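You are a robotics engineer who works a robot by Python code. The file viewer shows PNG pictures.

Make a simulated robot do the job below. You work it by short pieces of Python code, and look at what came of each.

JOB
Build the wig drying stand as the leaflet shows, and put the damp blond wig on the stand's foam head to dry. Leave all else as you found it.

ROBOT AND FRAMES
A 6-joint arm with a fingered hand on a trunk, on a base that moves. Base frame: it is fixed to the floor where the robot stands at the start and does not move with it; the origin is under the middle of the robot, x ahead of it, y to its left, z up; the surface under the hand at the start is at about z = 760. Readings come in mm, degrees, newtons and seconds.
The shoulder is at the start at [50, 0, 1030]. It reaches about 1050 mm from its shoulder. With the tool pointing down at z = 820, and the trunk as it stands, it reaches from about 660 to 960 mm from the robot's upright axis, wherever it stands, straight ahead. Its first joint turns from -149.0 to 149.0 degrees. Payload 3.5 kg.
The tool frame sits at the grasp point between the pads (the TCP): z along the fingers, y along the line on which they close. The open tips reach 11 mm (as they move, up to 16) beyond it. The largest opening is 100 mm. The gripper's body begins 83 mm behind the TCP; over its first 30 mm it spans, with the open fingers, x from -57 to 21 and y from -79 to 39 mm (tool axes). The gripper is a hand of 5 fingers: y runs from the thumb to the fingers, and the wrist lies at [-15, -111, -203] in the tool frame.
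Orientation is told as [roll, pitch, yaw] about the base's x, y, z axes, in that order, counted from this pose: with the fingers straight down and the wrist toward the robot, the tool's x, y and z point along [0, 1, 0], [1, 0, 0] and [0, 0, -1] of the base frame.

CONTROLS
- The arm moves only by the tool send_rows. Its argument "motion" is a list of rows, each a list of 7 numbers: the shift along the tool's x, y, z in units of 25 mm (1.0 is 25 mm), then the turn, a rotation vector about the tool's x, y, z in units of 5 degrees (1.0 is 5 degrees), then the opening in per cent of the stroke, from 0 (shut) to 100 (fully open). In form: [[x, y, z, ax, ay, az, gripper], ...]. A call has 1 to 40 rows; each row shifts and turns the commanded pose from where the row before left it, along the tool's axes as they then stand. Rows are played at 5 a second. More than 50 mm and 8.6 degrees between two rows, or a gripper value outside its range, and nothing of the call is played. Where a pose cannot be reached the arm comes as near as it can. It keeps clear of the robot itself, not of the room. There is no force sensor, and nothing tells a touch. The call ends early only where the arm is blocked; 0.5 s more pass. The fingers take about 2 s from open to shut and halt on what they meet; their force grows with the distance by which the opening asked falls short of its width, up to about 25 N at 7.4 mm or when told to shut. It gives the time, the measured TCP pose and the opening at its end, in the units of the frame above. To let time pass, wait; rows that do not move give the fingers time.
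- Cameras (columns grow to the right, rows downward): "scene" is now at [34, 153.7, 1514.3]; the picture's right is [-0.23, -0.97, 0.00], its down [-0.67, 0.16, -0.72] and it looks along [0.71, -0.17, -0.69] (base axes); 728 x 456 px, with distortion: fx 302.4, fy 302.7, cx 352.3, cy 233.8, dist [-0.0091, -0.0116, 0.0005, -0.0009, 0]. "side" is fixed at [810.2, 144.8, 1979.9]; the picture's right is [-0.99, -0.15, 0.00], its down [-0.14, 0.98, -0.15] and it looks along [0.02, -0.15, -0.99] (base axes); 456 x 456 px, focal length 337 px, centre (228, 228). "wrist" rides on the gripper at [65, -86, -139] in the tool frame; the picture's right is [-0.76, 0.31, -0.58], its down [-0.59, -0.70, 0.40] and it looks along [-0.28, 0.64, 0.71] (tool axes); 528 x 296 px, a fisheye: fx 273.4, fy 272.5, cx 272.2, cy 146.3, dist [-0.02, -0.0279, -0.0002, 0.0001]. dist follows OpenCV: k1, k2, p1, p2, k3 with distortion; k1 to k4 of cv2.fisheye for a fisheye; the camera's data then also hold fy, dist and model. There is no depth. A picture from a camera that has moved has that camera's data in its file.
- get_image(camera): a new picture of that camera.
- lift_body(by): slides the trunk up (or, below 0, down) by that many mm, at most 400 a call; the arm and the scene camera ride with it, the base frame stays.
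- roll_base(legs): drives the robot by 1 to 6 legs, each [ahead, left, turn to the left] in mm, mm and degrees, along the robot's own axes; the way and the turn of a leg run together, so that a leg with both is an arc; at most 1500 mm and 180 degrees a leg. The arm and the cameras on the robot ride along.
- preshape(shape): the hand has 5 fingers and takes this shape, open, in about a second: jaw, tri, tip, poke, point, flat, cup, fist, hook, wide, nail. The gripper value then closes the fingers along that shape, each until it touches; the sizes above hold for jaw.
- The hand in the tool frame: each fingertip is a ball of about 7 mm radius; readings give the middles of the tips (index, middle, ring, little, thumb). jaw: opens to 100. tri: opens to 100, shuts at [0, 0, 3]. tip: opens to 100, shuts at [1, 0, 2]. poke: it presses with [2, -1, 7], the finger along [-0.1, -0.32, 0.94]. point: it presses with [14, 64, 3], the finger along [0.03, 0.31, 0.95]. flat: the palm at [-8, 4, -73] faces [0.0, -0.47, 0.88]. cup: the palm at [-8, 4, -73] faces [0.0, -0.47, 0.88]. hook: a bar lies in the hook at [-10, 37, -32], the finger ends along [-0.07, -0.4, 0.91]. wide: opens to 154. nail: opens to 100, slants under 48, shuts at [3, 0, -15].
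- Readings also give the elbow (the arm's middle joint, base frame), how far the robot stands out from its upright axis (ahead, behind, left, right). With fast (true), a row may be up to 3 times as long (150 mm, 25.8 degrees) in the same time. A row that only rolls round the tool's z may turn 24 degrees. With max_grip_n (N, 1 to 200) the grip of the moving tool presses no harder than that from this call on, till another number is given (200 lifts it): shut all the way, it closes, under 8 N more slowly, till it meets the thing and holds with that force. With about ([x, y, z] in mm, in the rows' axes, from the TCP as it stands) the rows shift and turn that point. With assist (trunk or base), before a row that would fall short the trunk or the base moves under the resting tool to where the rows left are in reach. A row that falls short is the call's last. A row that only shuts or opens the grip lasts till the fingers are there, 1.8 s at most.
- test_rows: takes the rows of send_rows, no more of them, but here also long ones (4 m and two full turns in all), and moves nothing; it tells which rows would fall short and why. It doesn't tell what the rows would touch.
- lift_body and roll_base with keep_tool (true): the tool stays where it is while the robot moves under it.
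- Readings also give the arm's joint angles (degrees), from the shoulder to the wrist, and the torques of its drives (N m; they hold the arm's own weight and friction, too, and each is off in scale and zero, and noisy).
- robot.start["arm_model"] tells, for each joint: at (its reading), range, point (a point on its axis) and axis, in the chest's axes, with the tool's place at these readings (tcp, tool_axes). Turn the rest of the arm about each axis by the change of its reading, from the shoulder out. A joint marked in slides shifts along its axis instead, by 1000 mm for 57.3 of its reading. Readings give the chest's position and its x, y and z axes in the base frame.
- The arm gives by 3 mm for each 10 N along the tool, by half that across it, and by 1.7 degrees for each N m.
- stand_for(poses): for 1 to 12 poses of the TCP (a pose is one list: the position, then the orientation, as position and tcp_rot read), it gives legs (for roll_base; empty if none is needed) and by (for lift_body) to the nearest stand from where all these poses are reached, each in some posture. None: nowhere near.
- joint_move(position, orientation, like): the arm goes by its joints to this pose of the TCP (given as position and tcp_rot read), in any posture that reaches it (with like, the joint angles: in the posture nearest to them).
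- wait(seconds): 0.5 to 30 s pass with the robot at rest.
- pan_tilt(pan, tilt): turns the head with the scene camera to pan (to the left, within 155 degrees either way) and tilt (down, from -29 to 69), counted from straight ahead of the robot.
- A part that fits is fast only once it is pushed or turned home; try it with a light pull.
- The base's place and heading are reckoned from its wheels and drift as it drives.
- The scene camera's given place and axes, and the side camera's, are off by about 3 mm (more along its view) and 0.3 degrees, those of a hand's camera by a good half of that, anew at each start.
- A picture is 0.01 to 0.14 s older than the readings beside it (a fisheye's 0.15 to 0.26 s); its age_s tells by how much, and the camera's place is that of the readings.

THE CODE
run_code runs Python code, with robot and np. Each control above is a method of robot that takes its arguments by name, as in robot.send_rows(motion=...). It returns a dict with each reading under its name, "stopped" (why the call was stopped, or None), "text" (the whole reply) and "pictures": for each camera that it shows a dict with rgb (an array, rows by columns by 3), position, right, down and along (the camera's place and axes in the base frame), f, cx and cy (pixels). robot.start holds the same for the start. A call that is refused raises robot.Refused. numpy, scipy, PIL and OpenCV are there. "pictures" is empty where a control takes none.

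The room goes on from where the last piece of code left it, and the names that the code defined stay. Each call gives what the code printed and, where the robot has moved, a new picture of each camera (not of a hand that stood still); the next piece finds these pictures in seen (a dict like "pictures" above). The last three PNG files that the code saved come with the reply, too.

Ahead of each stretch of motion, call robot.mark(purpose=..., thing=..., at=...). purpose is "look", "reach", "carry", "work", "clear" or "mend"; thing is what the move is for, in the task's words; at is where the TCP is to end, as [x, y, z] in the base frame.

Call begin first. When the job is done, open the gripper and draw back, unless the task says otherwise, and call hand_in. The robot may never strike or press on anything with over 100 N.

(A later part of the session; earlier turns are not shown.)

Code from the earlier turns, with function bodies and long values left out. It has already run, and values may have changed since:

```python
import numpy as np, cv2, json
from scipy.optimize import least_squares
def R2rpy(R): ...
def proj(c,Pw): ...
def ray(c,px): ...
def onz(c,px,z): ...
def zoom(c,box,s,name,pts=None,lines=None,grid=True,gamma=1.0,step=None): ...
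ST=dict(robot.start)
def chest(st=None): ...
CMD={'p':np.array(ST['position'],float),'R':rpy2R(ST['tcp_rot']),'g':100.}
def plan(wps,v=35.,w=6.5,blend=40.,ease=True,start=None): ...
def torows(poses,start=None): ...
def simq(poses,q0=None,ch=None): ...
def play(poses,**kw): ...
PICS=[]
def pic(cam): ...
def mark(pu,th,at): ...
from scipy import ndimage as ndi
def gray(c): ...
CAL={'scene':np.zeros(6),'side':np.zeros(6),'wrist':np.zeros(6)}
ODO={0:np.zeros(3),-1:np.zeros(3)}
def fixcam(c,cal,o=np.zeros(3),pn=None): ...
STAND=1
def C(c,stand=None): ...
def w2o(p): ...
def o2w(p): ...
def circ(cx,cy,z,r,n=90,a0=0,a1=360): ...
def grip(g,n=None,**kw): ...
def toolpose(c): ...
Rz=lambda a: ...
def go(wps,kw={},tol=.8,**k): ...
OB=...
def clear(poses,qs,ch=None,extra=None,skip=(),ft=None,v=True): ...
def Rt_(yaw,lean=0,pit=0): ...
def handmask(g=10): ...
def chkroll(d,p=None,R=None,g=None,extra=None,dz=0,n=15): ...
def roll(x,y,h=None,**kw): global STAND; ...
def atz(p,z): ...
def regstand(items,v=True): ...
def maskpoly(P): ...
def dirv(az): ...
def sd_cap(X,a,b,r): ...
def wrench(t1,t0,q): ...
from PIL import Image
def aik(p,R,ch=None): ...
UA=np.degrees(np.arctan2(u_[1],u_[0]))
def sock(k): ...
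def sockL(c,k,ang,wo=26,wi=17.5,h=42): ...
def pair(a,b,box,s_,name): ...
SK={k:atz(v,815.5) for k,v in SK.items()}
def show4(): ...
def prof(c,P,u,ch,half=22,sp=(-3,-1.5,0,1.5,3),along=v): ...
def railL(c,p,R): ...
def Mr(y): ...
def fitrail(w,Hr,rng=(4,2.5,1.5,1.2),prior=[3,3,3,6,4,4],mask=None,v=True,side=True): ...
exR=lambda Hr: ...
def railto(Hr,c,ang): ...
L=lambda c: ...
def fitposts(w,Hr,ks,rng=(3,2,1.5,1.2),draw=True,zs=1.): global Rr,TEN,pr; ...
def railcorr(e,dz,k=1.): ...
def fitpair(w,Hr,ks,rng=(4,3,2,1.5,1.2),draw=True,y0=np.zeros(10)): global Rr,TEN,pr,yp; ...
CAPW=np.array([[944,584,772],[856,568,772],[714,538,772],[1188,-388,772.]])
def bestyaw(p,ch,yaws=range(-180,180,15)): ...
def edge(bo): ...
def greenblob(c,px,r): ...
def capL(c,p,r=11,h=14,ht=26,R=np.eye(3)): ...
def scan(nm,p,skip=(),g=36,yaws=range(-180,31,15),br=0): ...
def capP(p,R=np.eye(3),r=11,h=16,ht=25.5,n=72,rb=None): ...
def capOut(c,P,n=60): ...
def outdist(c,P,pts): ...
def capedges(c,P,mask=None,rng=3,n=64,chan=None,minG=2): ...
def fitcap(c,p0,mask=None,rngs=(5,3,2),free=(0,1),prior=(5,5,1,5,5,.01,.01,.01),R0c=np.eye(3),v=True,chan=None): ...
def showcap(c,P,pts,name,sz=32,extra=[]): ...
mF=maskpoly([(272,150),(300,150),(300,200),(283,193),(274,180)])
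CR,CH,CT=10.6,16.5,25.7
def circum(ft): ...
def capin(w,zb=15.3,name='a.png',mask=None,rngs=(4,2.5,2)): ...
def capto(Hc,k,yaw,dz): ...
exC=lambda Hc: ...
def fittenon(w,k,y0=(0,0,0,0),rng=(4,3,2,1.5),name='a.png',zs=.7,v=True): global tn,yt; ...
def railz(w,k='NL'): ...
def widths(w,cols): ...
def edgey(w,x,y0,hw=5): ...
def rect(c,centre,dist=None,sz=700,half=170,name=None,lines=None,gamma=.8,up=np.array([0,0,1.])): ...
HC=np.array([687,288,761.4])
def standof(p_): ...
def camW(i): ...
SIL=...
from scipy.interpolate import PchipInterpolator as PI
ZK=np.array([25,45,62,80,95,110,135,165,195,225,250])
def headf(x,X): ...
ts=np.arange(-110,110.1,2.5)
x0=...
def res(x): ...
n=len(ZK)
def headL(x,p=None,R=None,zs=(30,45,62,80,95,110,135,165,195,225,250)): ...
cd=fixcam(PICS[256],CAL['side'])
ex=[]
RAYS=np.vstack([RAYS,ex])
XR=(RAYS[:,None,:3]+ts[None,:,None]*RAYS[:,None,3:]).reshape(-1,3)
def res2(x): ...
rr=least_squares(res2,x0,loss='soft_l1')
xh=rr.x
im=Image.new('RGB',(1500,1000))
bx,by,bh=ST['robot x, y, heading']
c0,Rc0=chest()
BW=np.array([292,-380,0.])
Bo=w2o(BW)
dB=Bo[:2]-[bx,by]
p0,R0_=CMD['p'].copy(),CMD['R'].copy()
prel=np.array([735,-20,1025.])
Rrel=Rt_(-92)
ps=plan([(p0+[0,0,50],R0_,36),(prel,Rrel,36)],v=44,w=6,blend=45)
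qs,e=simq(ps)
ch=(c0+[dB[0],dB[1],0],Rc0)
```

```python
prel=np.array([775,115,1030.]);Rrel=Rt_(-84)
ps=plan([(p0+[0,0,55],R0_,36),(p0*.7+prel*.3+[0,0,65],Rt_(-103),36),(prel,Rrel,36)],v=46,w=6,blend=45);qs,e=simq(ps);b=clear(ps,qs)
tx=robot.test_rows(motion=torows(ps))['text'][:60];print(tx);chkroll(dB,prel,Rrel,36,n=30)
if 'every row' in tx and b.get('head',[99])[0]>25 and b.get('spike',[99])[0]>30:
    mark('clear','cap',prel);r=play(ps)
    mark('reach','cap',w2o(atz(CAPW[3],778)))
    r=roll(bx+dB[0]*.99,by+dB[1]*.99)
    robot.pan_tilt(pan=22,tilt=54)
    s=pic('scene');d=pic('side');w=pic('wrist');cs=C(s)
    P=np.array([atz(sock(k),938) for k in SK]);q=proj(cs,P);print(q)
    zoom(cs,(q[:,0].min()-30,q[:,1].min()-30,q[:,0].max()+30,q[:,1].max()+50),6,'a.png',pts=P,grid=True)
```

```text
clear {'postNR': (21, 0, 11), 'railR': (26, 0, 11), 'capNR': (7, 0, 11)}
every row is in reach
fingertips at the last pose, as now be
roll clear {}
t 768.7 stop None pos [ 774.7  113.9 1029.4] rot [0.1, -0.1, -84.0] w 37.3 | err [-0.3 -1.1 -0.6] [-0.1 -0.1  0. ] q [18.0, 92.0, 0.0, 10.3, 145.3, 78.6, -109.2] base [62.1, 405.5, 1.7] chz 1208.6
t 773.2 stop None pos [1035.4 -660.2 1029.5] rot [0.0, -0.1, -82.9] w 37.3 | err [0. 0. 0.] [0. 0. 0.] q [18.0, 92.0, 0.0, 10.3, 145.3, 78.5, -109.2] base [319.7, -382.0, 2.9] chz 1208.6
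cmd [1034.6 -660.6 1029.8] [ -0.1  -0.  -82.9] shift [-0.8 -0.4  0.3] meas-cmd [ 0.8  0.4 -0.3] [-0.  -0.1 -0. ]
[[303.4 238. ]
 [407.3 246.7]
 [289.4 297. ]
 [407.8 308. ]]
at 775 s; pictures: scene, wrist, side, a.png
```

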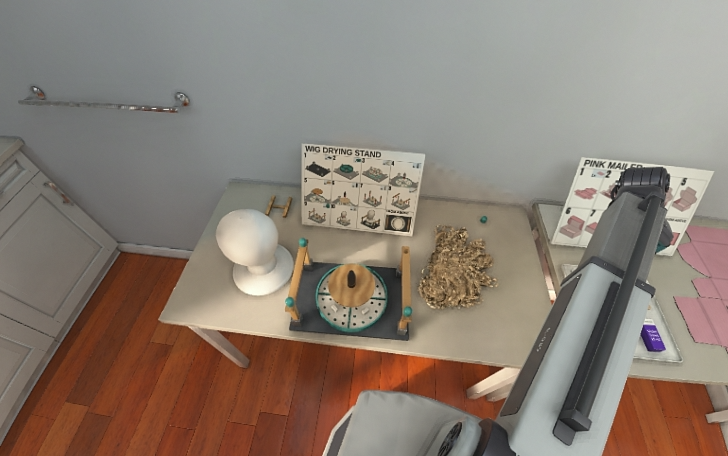

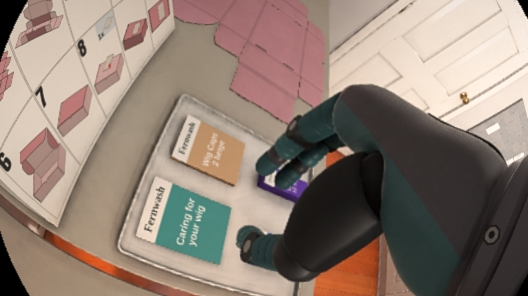

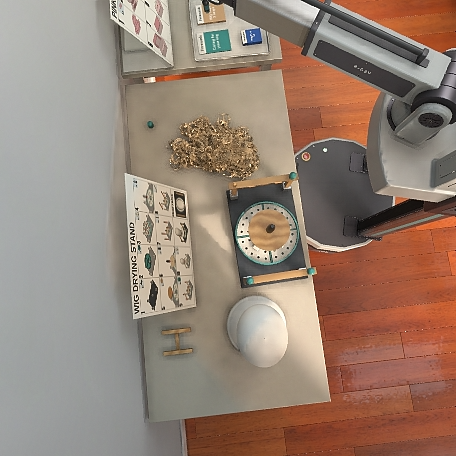

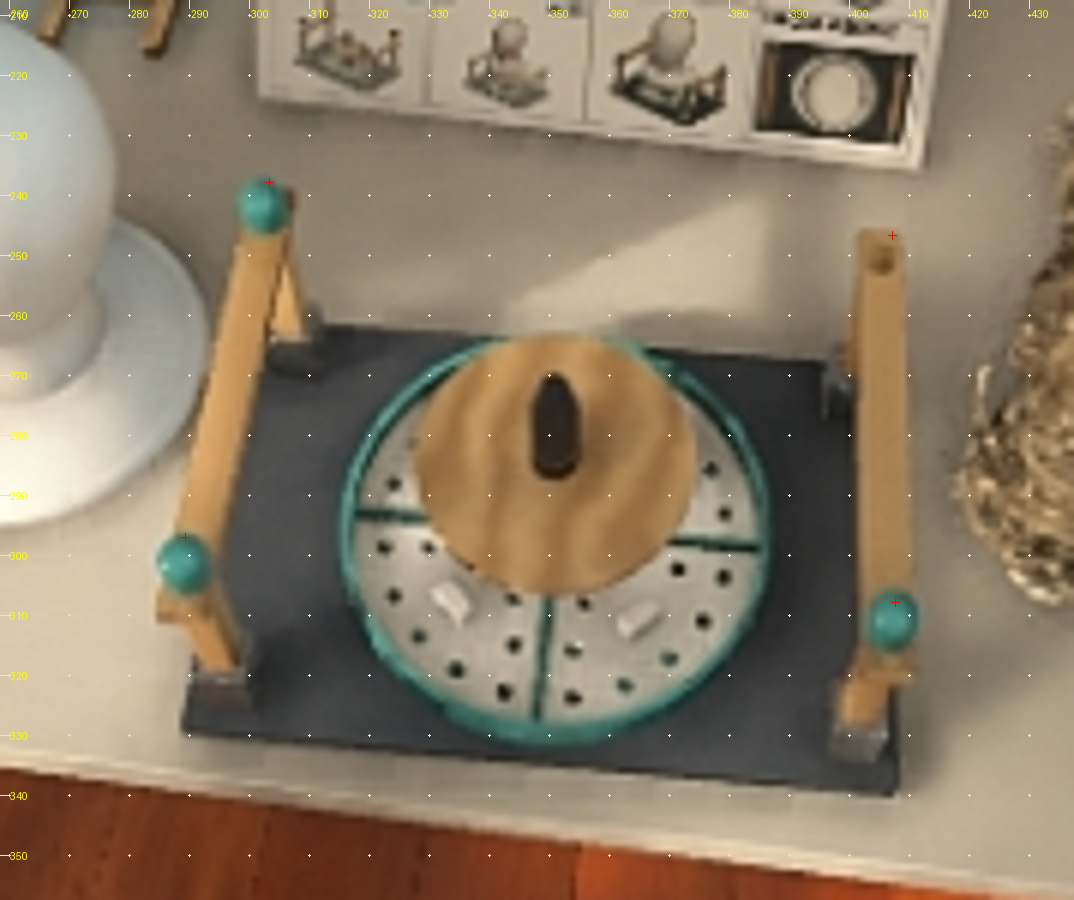

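```python
gb=lambda px,r=5:greenblob(cs,px,r)
ODO[STAND]=regstand([(s,atz(SK['FL'],931),gb((302.5,241.8))),(s,atz(SK['NL'],931),gb((289.2,301.2))),(s,atz(SK['NR'],931),gb((407.3,310.8))),(s,atz(SK['FR'],918),(405.3,250.8)),(s,atz(CAPW[3],774),gb((483,219),4))])
UO=UA-ODO[STAND][2];print(UO)
pc4=w2o(atz(CAPW[3],761.4));print(pc4,onz(cs,gb((483,219),4),774))
OB['leaf2']=lambda X:sd_cap(X,[1270,-690,900],[1330,-1000,900],150)
Rg=Rt_(-41);pg=atz(pc4,778.5)-Rg[:,1]*.3
ps=plan([([1090,-480,990],Rt_(-62),36),(atz(pg,870)+[-10,-8,0],Rg,38),(pg+[0,0,42],Rg,38)],v=44,w=7,blend=55)
qs,e=simq(ps);b=clear(ps,qs);tx=robot.test_rows(motion=torows(ps[:40]))['text'][:60];print(len(ps),tx,np.round(qs).max(0))
if 'every row' in tx and min(v_[0] for k,v_ in b.items() if k!='cap4')>25 if len(b)>1 else 'every row' in tx:
    mark('reach','cap',pg);r=play(ps)
    w=pic('wrist');cw=C(w);print(ST['fingertips'])
    mO2=handmask(45)|maskpoly([(230,224),(262,224),(290,236),(528,236),(528,296),(230,296)])
    y_,P,pts=fitcap(cw,pc4,mO2,rngs=(7,5,3,2),prior=(5,5,.01,.01,.01,.01,.01,.01));showcap(cw,P,pts,'a.png');pcx=pc4+y_[:3];print(Rg.T@(pcx-toolpose(w)[0]))
```

```text
odo [0.76, -28.71, -3.33] [ 0.  -0.1  0.  -0.1  0.1 -0.2 -0.   0.8 -0.1  0.1]
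20.354376556663038
[1201.4 -331.7  761.4] [1201.9 -332.1  774. ]
clear {'cap4': (27, 11, 12)}
12 every row is in reach
fingertips at the last pose, as now be [  16.   92.    0.   17.  147.   78. -110.]
t 777.9 stop None pos [1199.5 -332.   820.4] rot [-0.2, -0.2, -41.0] w 38.0 | err [-1.6 -0.5 -0.1] [-0.3 -0.  -0. ] q [-5.6, 76.0, 0.0, 16.5, 145.9, 55.2, -115.8] base [319.6, -381.7, 2.9] chz 1208.2
[[7.5, 26.1, 4.6], [-8.6, 25.7, 3.6], [-24.0, -16.0, -40.3], [-33.3, -15.2, -48.9], [0.0, -26.3, 2.5]]
cap [ 3.9 -0.1 -0.  -0.  -0.  -0.  -0.  -0. ] 57 med px 0.24
[ 2.7  3.  58.3]
at 778 s; pictures: scene, wrist, side, a.png
```

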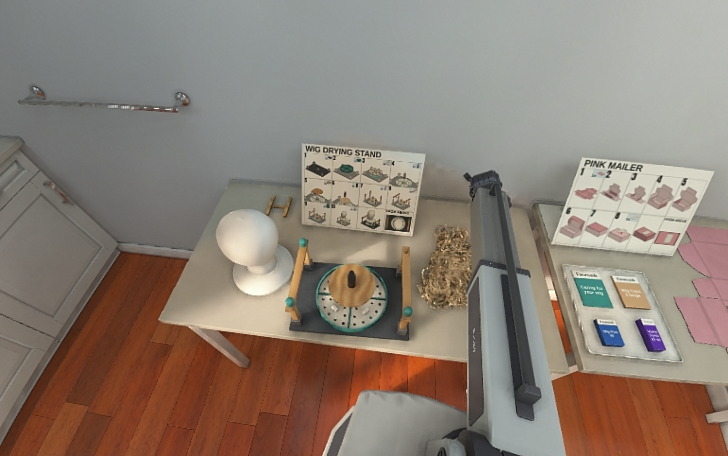

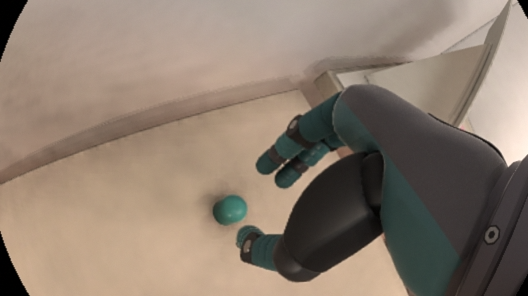

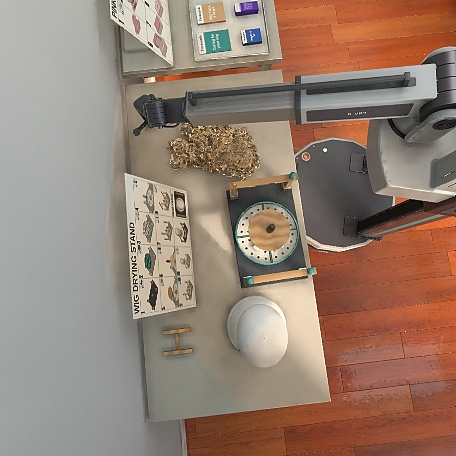

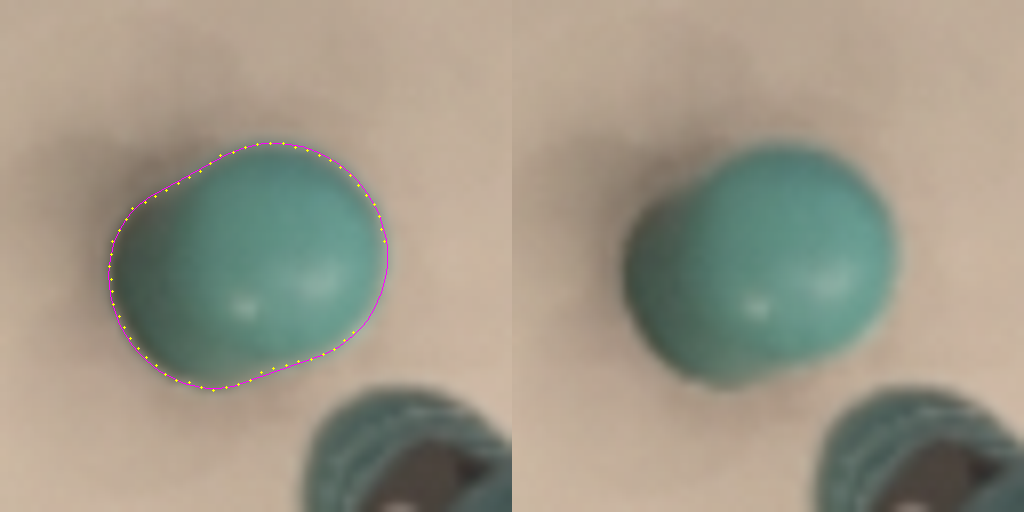

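```python
pg=atz(pcx,777.5)-Rg[:,1]*.3+[-1,0,0]
r=go([(pg+[0,0,24],Rg,36),(pg,Rg,34)],v=16)
w=pic('wrist');cw=C(w);y_,P,pts=fitcap(cw,pcx,mF,prior=(5,5,.01,.01,.01,.01,.01,.01));off=Rg.T@(pcx+y_[:3]-toolpose(w)[0]);print(off)
if np.abs(off[:2]).max()<3.2 and 13<off[2]<18:
    r=grip(0,12);zb=ST['position'][2]-761.6
    mark('carry','cap',atz(sock('FR'),933))
    r=play([(pg+[0,0,z]+np.array([-.35,0.1,0])*max(z-14,0),Rg,0) for z in (5,14,30,52)])
    w=pic('wrist');print(ST['fingertips'],zb);Hc=capin(w,zb=zb);OB.pop('cap4',None)
```

```text
t 779.3 stop None pos [1204.4 -330.3  774.6] rot [-0.2, -0.2, -41.0] w 35.7 | err [ 0.4  1.3 -2.9] [-0.3 -0.  -0. ] q [-5.6, 72.9, 0.0, 17.4, 144.5, 52.7, -113.6] base [319.6, -381.7, 2.9] chz 1208.2
cap [-2.1  2.9  0.   0.  -0.  -0.6  0.   0. ] 64 med px 0.23
[ 0.7 -1.3 13.5]
t 781.0 stop None pos [1204.7 -330.7  775.1] rot [-0.2, -0.2, -41.0] w 14.8 | err [ 0.7  0.9 -2.4] [-0.3 -0.  -0. ] q [-5.6, 73.0, 0.0, 17.4, 144.6, 52.7, -113.6] base [319.6, -381.7, 2.9] chz 1208.2
tips [[9.3, 12.9, 3.3], [-7.2, 12.7, 4.5], [-23.2, -17.8, -46.1], [-31.1, -17.3, -55.6], [-0.4, -17.1, 2.3]]
t 782.3 stop None pos [1188.9 -328.6  827.2] rot [-0.2, -0.2, -41.0] w 14.4 | err [-1.8 -0.8 -2.3] [-0.3 -0.  -0. ] q [-6.0, 76.3, 0.0, 15.9, 145.8, 55.6, -115.6] base [319.6, -381.7, 2.9] chz 1208.2
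[[8.7, 12.6, 3.0], [-9.3, 12.6, 3.8], [-23.0, -19.2, -54.7], [-32.2, -16.8, -62.3], [0.4, -17.6, 2.9]] 13.5
cap [-0.4  1.2 -0.7 -1.4 -1.  -0.  -0.  -0. ] 25 med px 0.02
circ [-0.3 -1.2] 16.4 H [ 0.4 -2.2 14.2] axis [0.007, -0.029, -1.0]
at 782 s; pictures: scene, wrist, side, a.png
```

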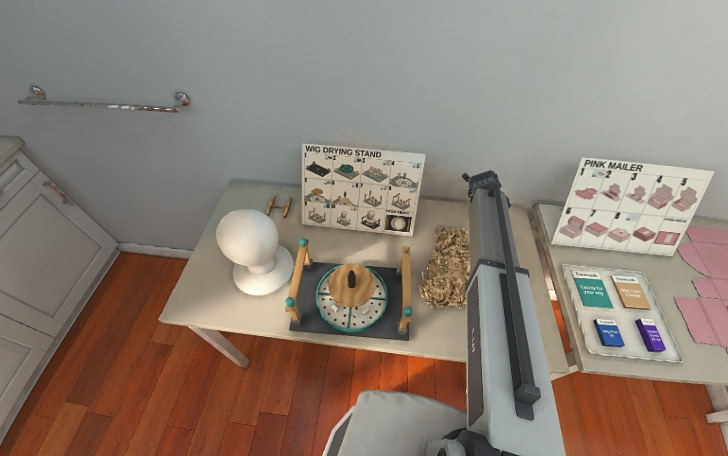

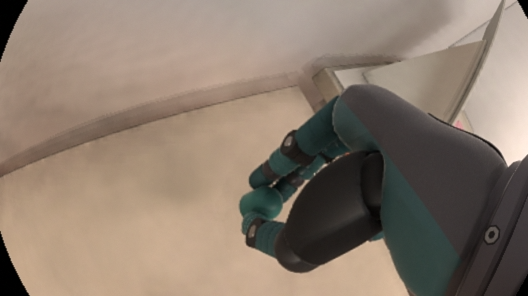

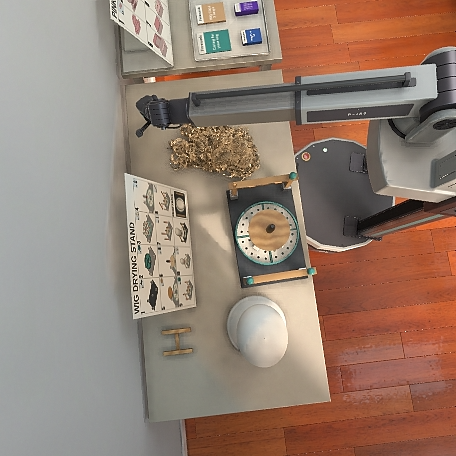

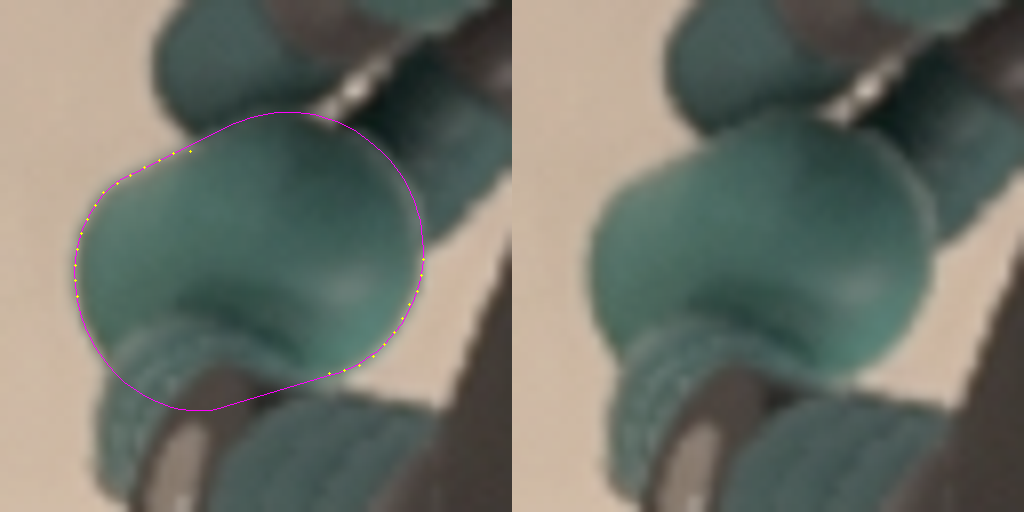

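```python
Hc=(Hc[0],np.diag([1,-1,-1.]))
pb,Rb=capto(Hc,sock('FR')+[1.5,0,0],-68,15);print(pb,R2rpy(Rb))
ps=plan([([1090,-290,935],Rt_(-48),0),([930,-175,1000],Rt_(-62),0),(pb+[14,-10,32],Rb,0),(pb,Rb,0)],v=42,w=6,blend=60)
qs,e=simq(ps);b=clear(ps,qs,extra=exC(Hc));tx=robot.test_rows(motion=torows(ps[:40]))['text'][:60];print(len(ps),tx,np.round(qs).min(0),np.round(qs).max(0))
if 'every row' in tx and b.get('leaflet',[99])[0]>30:
    r=play(ps)
    w=pic('wrist');cw=C(w);print(ST['fingertips']);Hc_=capin(w,zb=14,name='b.png');e=fitten2(w,'FR',0,y0=(1.5,0,0,.2),rng=(6,4,3,2,1.5))
```

```text
[ 838.5 -123.1  957.7] [  0.   0. -68.]
clear {'postFR': (12, 13, 33), 'railR': (23, 13, 33)}
14 every row is in reach
fingertips at the last pose, as now be [ -38.   77.    0.    4.  143.   57. -115.] [ -7.  89.   0.  15. 146.  98. -72.]
t 785.6 stop None pos [ 836.4 -121.7  956.3] rot [0.0, -0.2, -68.0] w 13.5 | err [-2.1  1.4 -1.4] [-0.2 -0.1 -0. ] q [-37.7, 84.7, 0.0, 3.7, 144.7, 96.7, -71.8] base [319.6, -381.7, 2.9] chz 1208.2
[[8.7, 12.6, 3.0], [-9.3, 12.6, 3.8], [-23.6, -20.1, -55.6], [-32.2, -16.8, -62.3], [0.9, -16.4, 2.0]]
cap [-0.7  1.   0.4  3.2 -2.6  0.   0.   0. ] 24 med px 0.25
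circ [-0.3 -0.5] 15.9 H [-0.5 -1.7 13.6] axis [-0.063, 0.035, -0.997]
fit [1.38, 1.23, 0.0, -2.74] sd [0.06, 0.06, 0.7, 0.81] n 56 med px 0.14
cap-tenon [-2.6 -2.2 12. ]
at 786 s; pictures: scene, wrist, side, b.png, a.png
```

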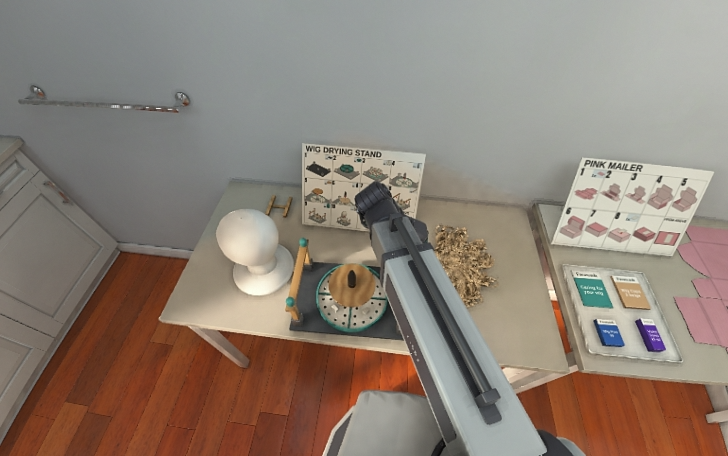

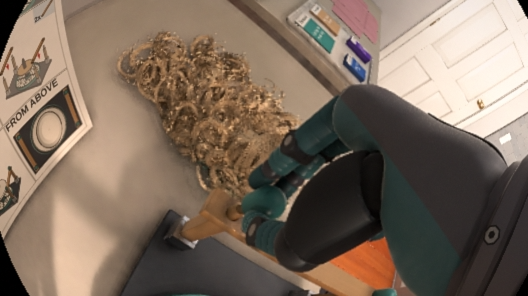

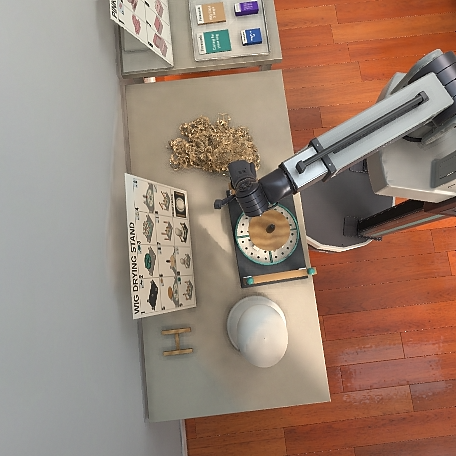

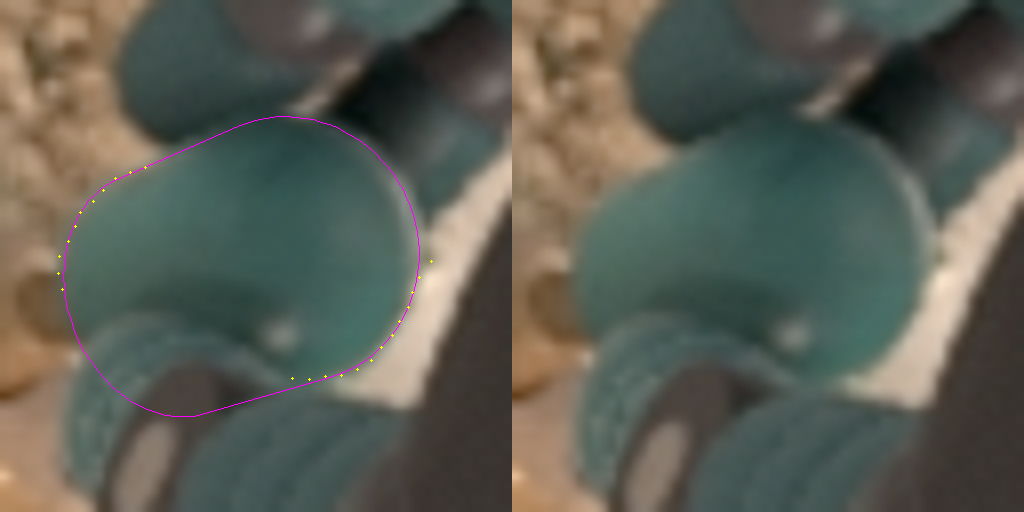

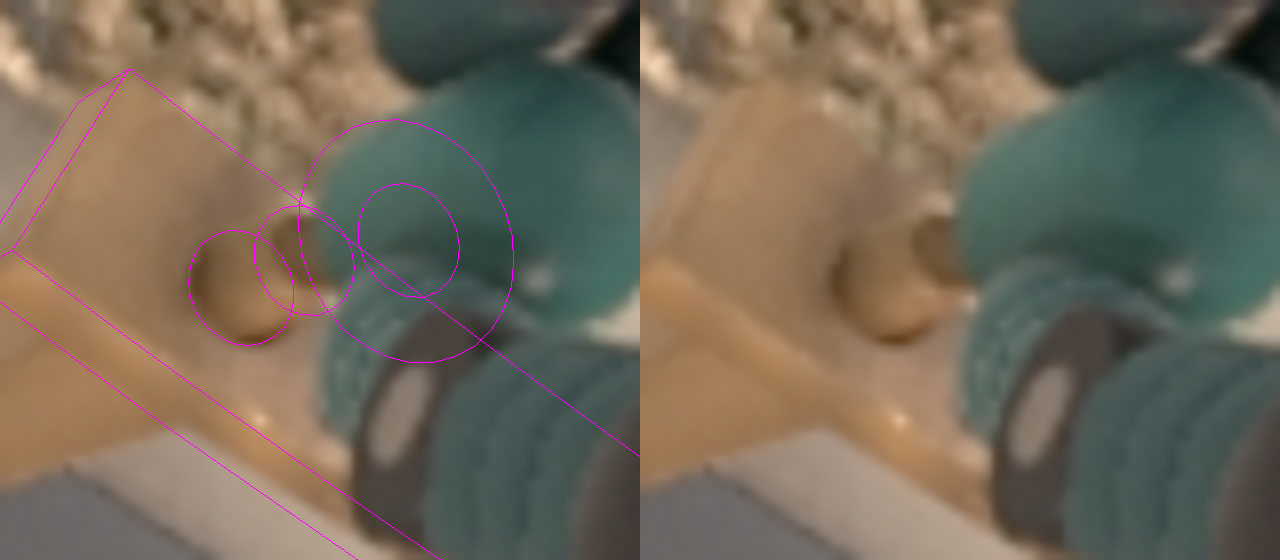

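```python
Hc=(np.array([-.9,-1.8,14.]),np.diag([1,-1,-1.]));e=fitten2(w,'FR',0,y0=yt*[1,1,0,0],name='b.png')
mark('work','cap',atz(tn,931))
err=np.array(ST['position'])-CMD['p'];pn=CMD['p']-[e[0],e[1],e[2]-5]+np.r_[err[:2]*.65,0]
r=go([(pn,CMD['R'],0)],v=5)
w=pic('wrist');print(ST['fingertips']);Hc_=capin(w,zb=14,name=None);e=fitten2(w,'FR',0,y0=yt*[1,1,0,0])
```

```text
fit [1.38, 1.23, 0.0, -2.7] sd [0.06, 0.06, 0.7, 0.8] n 56 med px 0.13
cap-tenon [-3.6 -3.  12.2]
t 786.6 stop None pos [ 841.  -118.6  949. ] rot [0.0, 0.0, -67.9] w 16.1 | err [ 0.3  0.6 -1.5] [0.  0.  0.1] q [-37.7, 84.1, 0.0, 4.1, 145.0, 96.2, -71.4] base [319.6, -381.7, 2.9] chz 1208.2
[[8.7, 12.6, 3.0], [-9.3, 12.6, 3.8], [-23.6, -20.1, -55.6], [-32.2, -16.8, -62.3], [0.9, -16.4, 2.0]]
cap [-0.8  0.9  0.1  3.1 -3.8  0.   0.   0. ] 24 med px 0.09
circ [-0.3 -0.5] 15.9 H [-0.7 -1.7 13.9] axis [-0.082, 0.026, -0.996]
fit [3.56, 2.58, 0.0, -1.94] sd [0.07, 0.11, 0.7, 0.85] n 44 med px 0.22
cap-tenon [-1.   1.2  6.3]
at 787 s; pictures: scene, wrist, side, b.png, a.png
```

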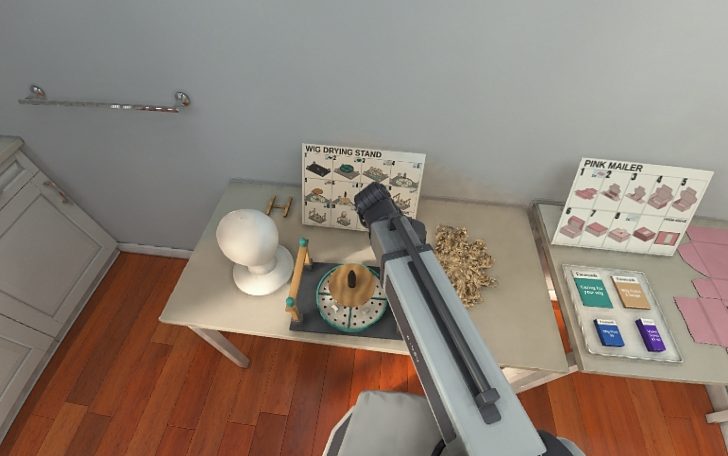

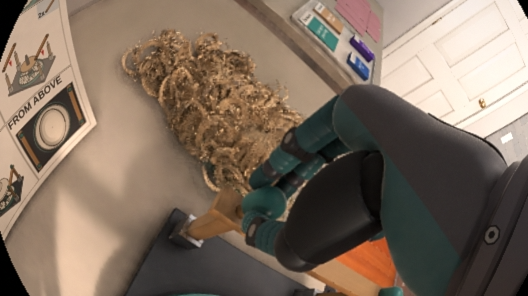

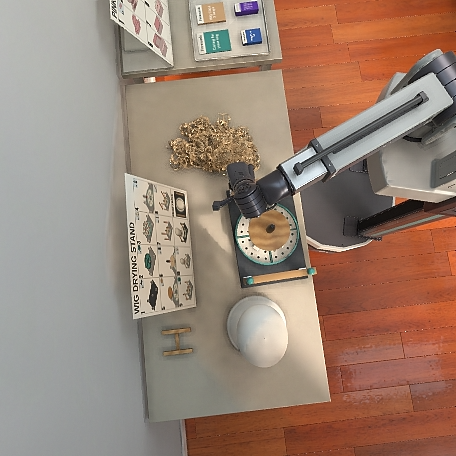

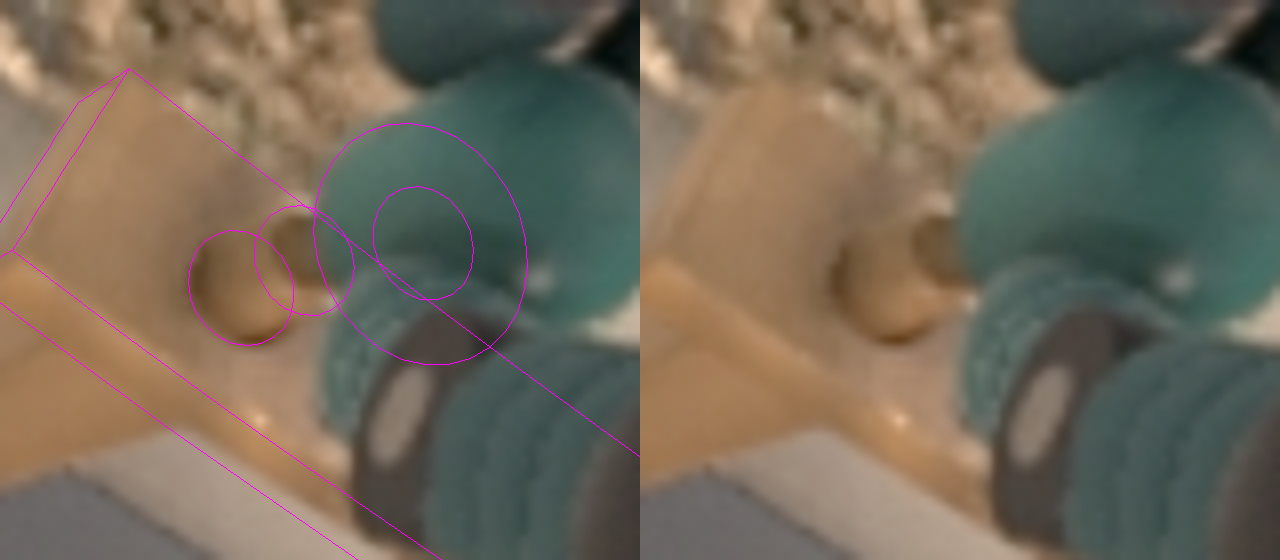

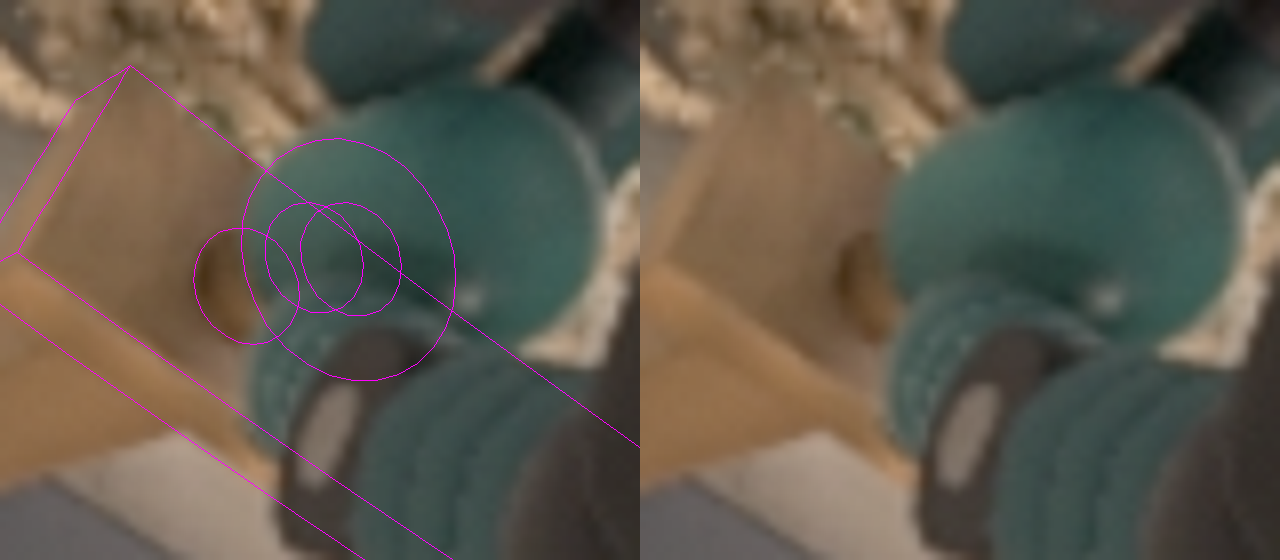

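```python
p0=CMD['p']+[1.1,-.7,0];Rn=CMD['R'].copy()
r=play([(p0+[0,0,z],Rn,0) for z in (-1,-3.5,-6,-8.5,-12.5)])
wp=w;w=pic('wrist');print(ST['fingertips']);pair(wp,w,(200,170,300,250),6.5,'a.png');t0=np.array(ST['joint torques'])
```

```text
t 788.1 stop None pos [ 841.  -121.1  939.4] rot [0.1, 0.0, -67.8] w 15.9 | err [-0.8 -1.2  1.4] [ 0.  -0.1  0.2] q [-37.5, 83.1, 0.0, 4.1, 145.0, 95.2, -71.1] base [319.6, -381.7, 2.9] chz 1208.4
[[7.9, 11.0, 3.0], [-7.7, 12.7, 1.5], [-23.6, -20.1, -55.6], [-32.2, -16.8, -62.3], [0.6, -16.6, 1.4]]
at 788 s; pictures: scene, wrist, side, a.png
```

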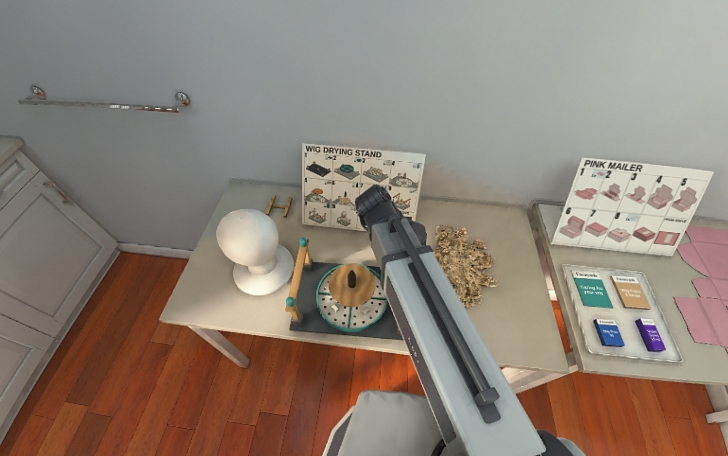

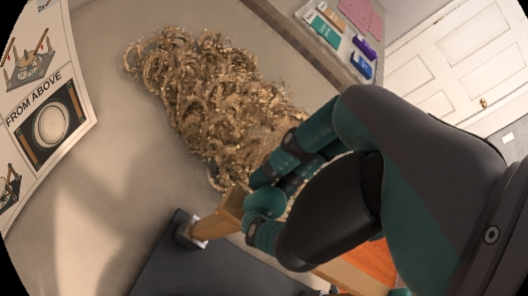

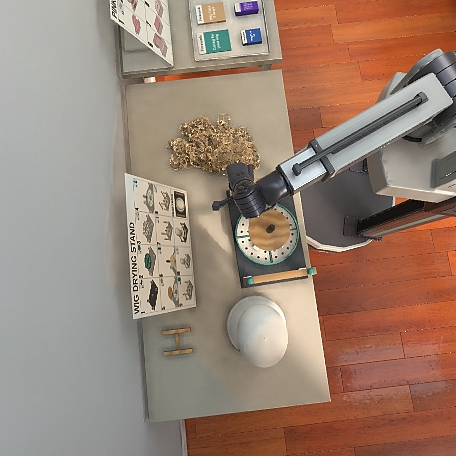

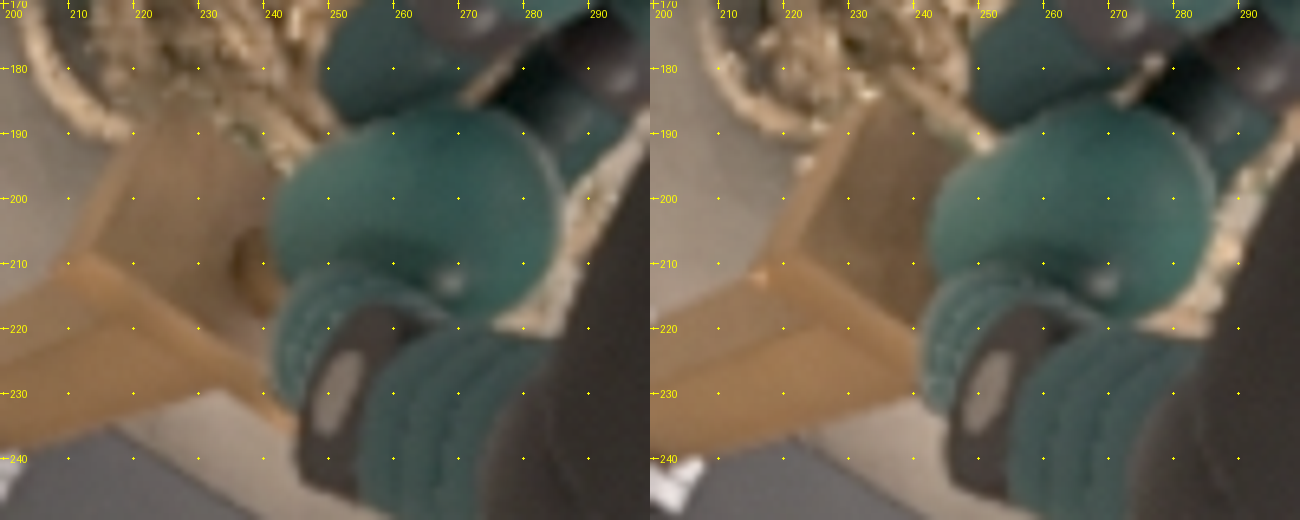

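```python
print(wrench(np.array(ST['joint torques']),np.array(wp['st']['joint torques']),ST['joint angles']))
Hc_=capin(w,zb=13,name='b.png');Hc=(Hc_[0],Hc[1])
for dzf in (-1,0,1):e=fitten2(w,'FR',dzf,y0=(2.5,2,0,0),name='a.png' if dzf==0 else None)
print(toolpose(w)[0],toolpose(wp)[0],wp['st']['position'])
```

```text
[-0.2  0.5  7.5  0.  -0.1  0.1]
cap [-1.1 -0.8 -0.  -3.3  2.6 -0.  -0.  -0. ] 23 med px 0.28
circ [-1.3 -1.3] 15.4 H [-2.7 -1.  13. ] axis [0.064, -0.036, -0.997]
fit [1.34, -1.83, 0.0, 0.07] sd [0.1, 0.16, 0.7, 0.44] n 13 med px 0.11
cap-tenon [ 0.5  1.4 -0.8]
fit [1.45, -1.29, 0.0, 0.07] sd [0.1, 0.16, 0.7, 0.44] n 13 med px 0.10
cap-tenon [ 0.4  0.9 -1.8]
fit [3.61, -0.23, 0.0, 0.11] sd [0.16, 0.18, 0.7, 0.48] n 16 med px 0.31
cap-tenon [-1.8 -0.2 -2.8]
[ 841.1 -121.2  940.2] [ 840.5 -118.5  949.3] [841.0, -118.6, 949.0]
at 788 s; pictures: b.png, a.png
```

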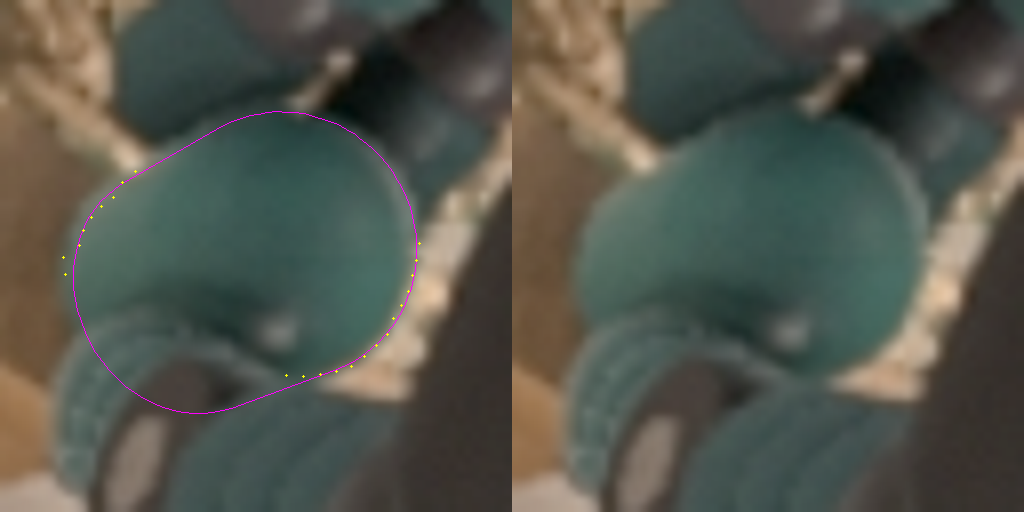

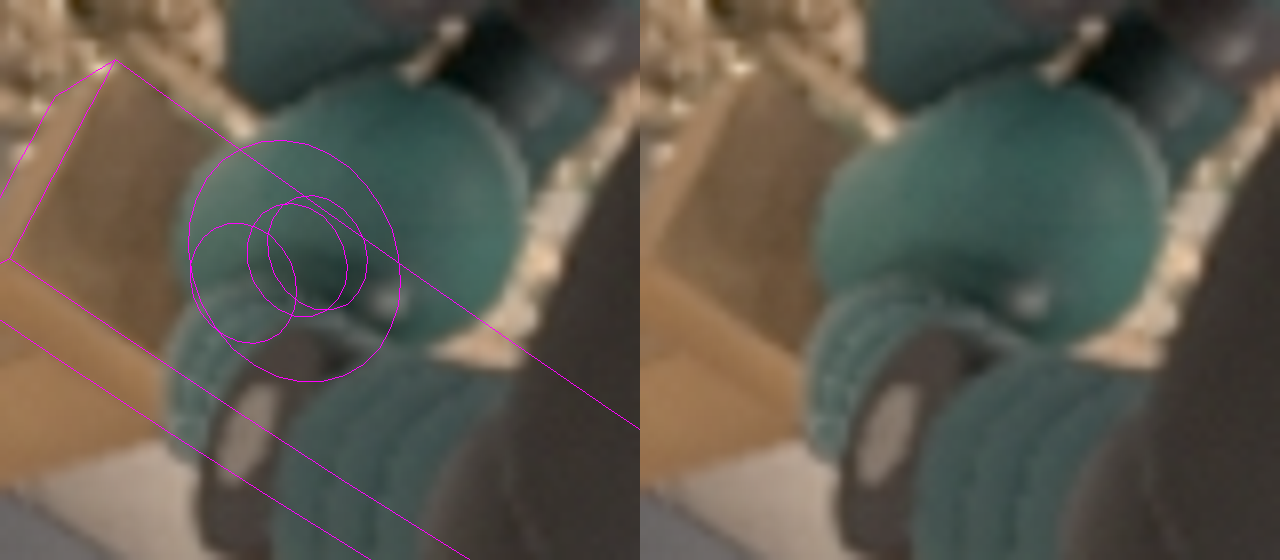

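```python
wl=[p_ for p_ in PICS if p_.get('cam')=='wrist'][-3:]
im=Image.new('RGB',(1500,700))
for i,a in enumerate(wl):im.paste(zoom(C(a),(200,172,250,242),10,None,gamma=.7,step=5),(i*500,0))
im.save('a.png')
im=Image.new('RGB',(1500,500))
for i,a in enumerate(wl):im.paste(zoom(C(a),(160,200,220,260),8,None,gamma=.6,step=10,lines=sockL(C(a),atz(sock('FR'),816)+[2,1,0],UO,26.7,16.4)),(i*500,0))
im.save('b.png')
```

```text
at 788 s; pictures: a.png, b.png
```

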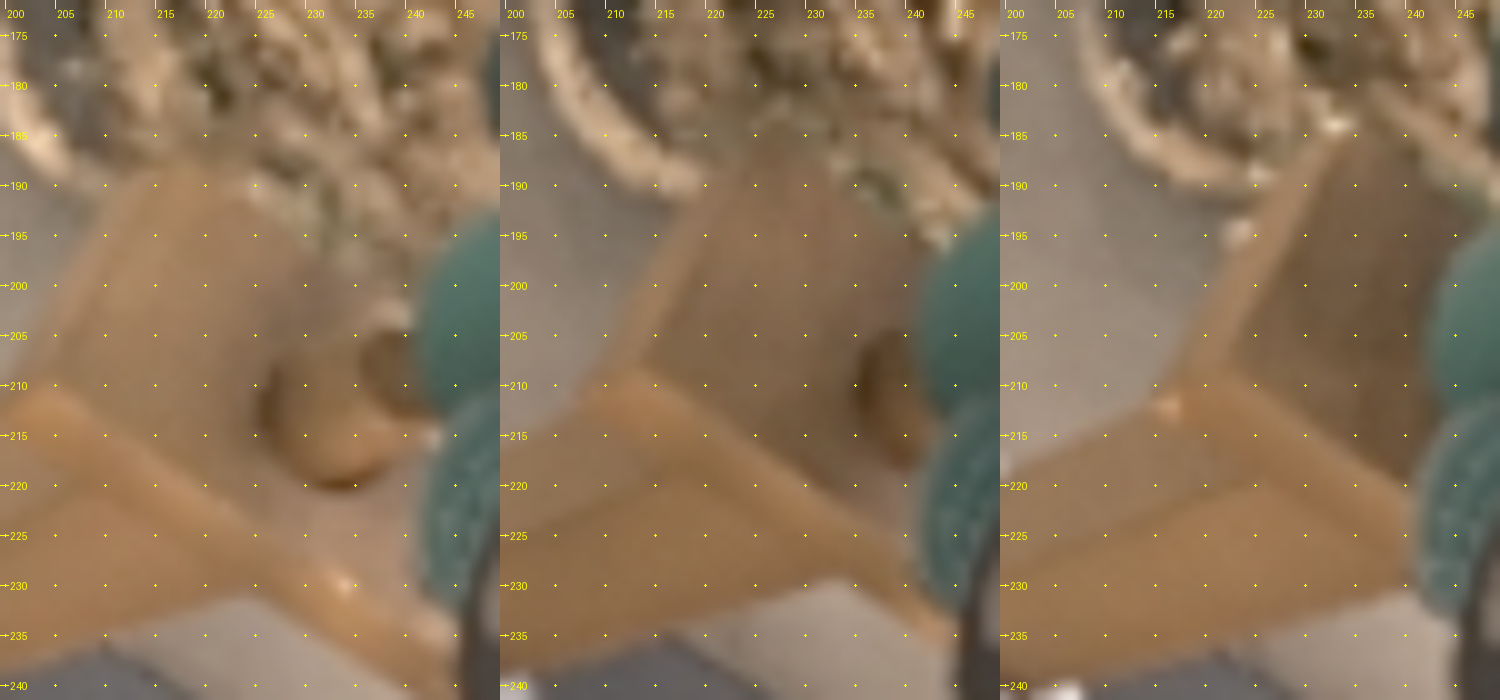

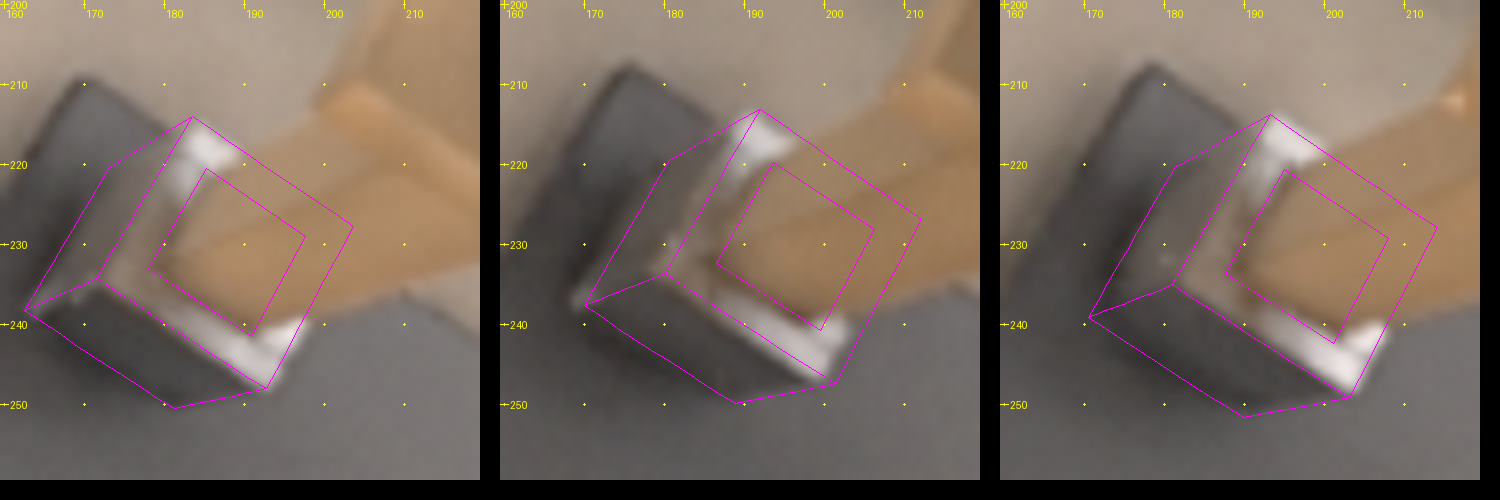

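```python
v=dirv(UO);lf=dirv(UO+90)
c1=C(wl[0]);offA=atz(sock('FR'),917)+[1.38,1.23,0]-onz(c1,(204.5,209.3),917);print(Rz(UO).T@offA)
for a,A,Hh in zip(wl,[(204.5,209.3),(213.6,207.6),(222.2,207.6)],[(-.9,-1.8,14),(-.9,-1.8,14),(-1.,-1.7,13)]):
    c=C(a);pt,Rt=toolpose(a);pcap=pt+Rt@Hh
    for zr in (915,916,917,918):
        t_=onz(c,A,zr)+offA;print(zr,(pcap-t_-[0,0,12]).round(1),end=' | ')
    print(proj(c,pcap+circ(0,0,0,CR,60))[:,0].min().round(1),proj(c,capP(pcap))[:,0].max().round(1))
def capLR(a):
    im=a['rgb'].astype(float);g=ndi.gaussian_filter(im[...,1]-im[...,0],.6);xs=np.arange(235,250,.1);v_=ndi.map_coordinates(g,[np.full_like(xs,204),xs],order=3);L=xs[np.gradient(v_).argmax()]
    xs=np.arange(278,292,.1);v_=ndi.map_coordinates(ndi.gaussian_filter(im.mean(2),.6),[np.full_like(xs,207),xs],order=3);return round(L,1),round(xs[np.gradient(v_).argmax()],1)
print([capLR(a) for a in wl])
```

```text
[-19.4  -9.7   0. ]
915 [-3.5 -2.1 14.2] | 916 [-3.5 -2.6 13.2] | 917 [-3.6 -3.  12.2] | 918 [-3.7 -3.5 11.2] | 240.7 284.7
915 [-0.8  1.6  8.3] | 916 [-0.9  1.1  7.3] | 917 [-1.   0.6  6.3] | 918 [-1.1  0.1  5.3] | 240.7 284.6
915 [1.9 2.2 0.2] | 916 [ 1.8  1.6 -0.8] | 917 [ 1.7  1.1 -1.8] | 918 [ 1.6  0.6 -2.8] | 241.6 285.8
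[(np.float64(241.0), np.float64(285.2)), (np.float64(241.2), np.float64(286.0)), (np.float64(242.4), np.float64(286.2))]
at 788 s; pictures: none, as the robot has not moved
```

```python
mark('mend','cap',CMD['p']+[-1.6,-1.3,-10])
p1=CMD['p']+[-1.5,-1.1,0]
r=play([(CMD['p']+[0,0,4],Rn,0),(p1+[0,0,5],Rn,0)])
w=pic('wrist');print(ST['fingertips'],capLR(w),wrench(np.array(ST['joint torques']),np.array(wp['st']['joint torques']),ST['joint angles']))
im=Image.new('RGB',(1400,700));im.paste(zoom(C(wl[2]),(200,172,270,242),10,None,gamma=.7,step=5),(0,0));im.paste(zoom(C(w),(200,172,270,242),10,None,gamma=.7,step=5),(700,0));im.save('a.png')
```

```text
t 789.0 stop None pos [ 839.5 -120.9  939.9] rot [0.1, 0.0, -67.8] w 14.1 | err [-0.8  0.1 -3.1] [ 0.  -0.1  0.2] q [-37.6, 83.3, 0.0, 4.0, 145.1, 95.4, -71.0] base [319.6, -381.7, 2.9] chz 1208.1
[[7.9, 11.0, 3.0], [-9.0, 13.8, 2.9], [-23.6, -20.1, -55.6], [-32.2, -16.8, -62.3], [-1.5, -15.7, 1.7]] (np.float64(242.3), np.float64(286.4)) [ 0.4 -0.4  1.   0.2  0.1  0. ]
at 789 s; pictures: scene, wrist, side, a.png
```

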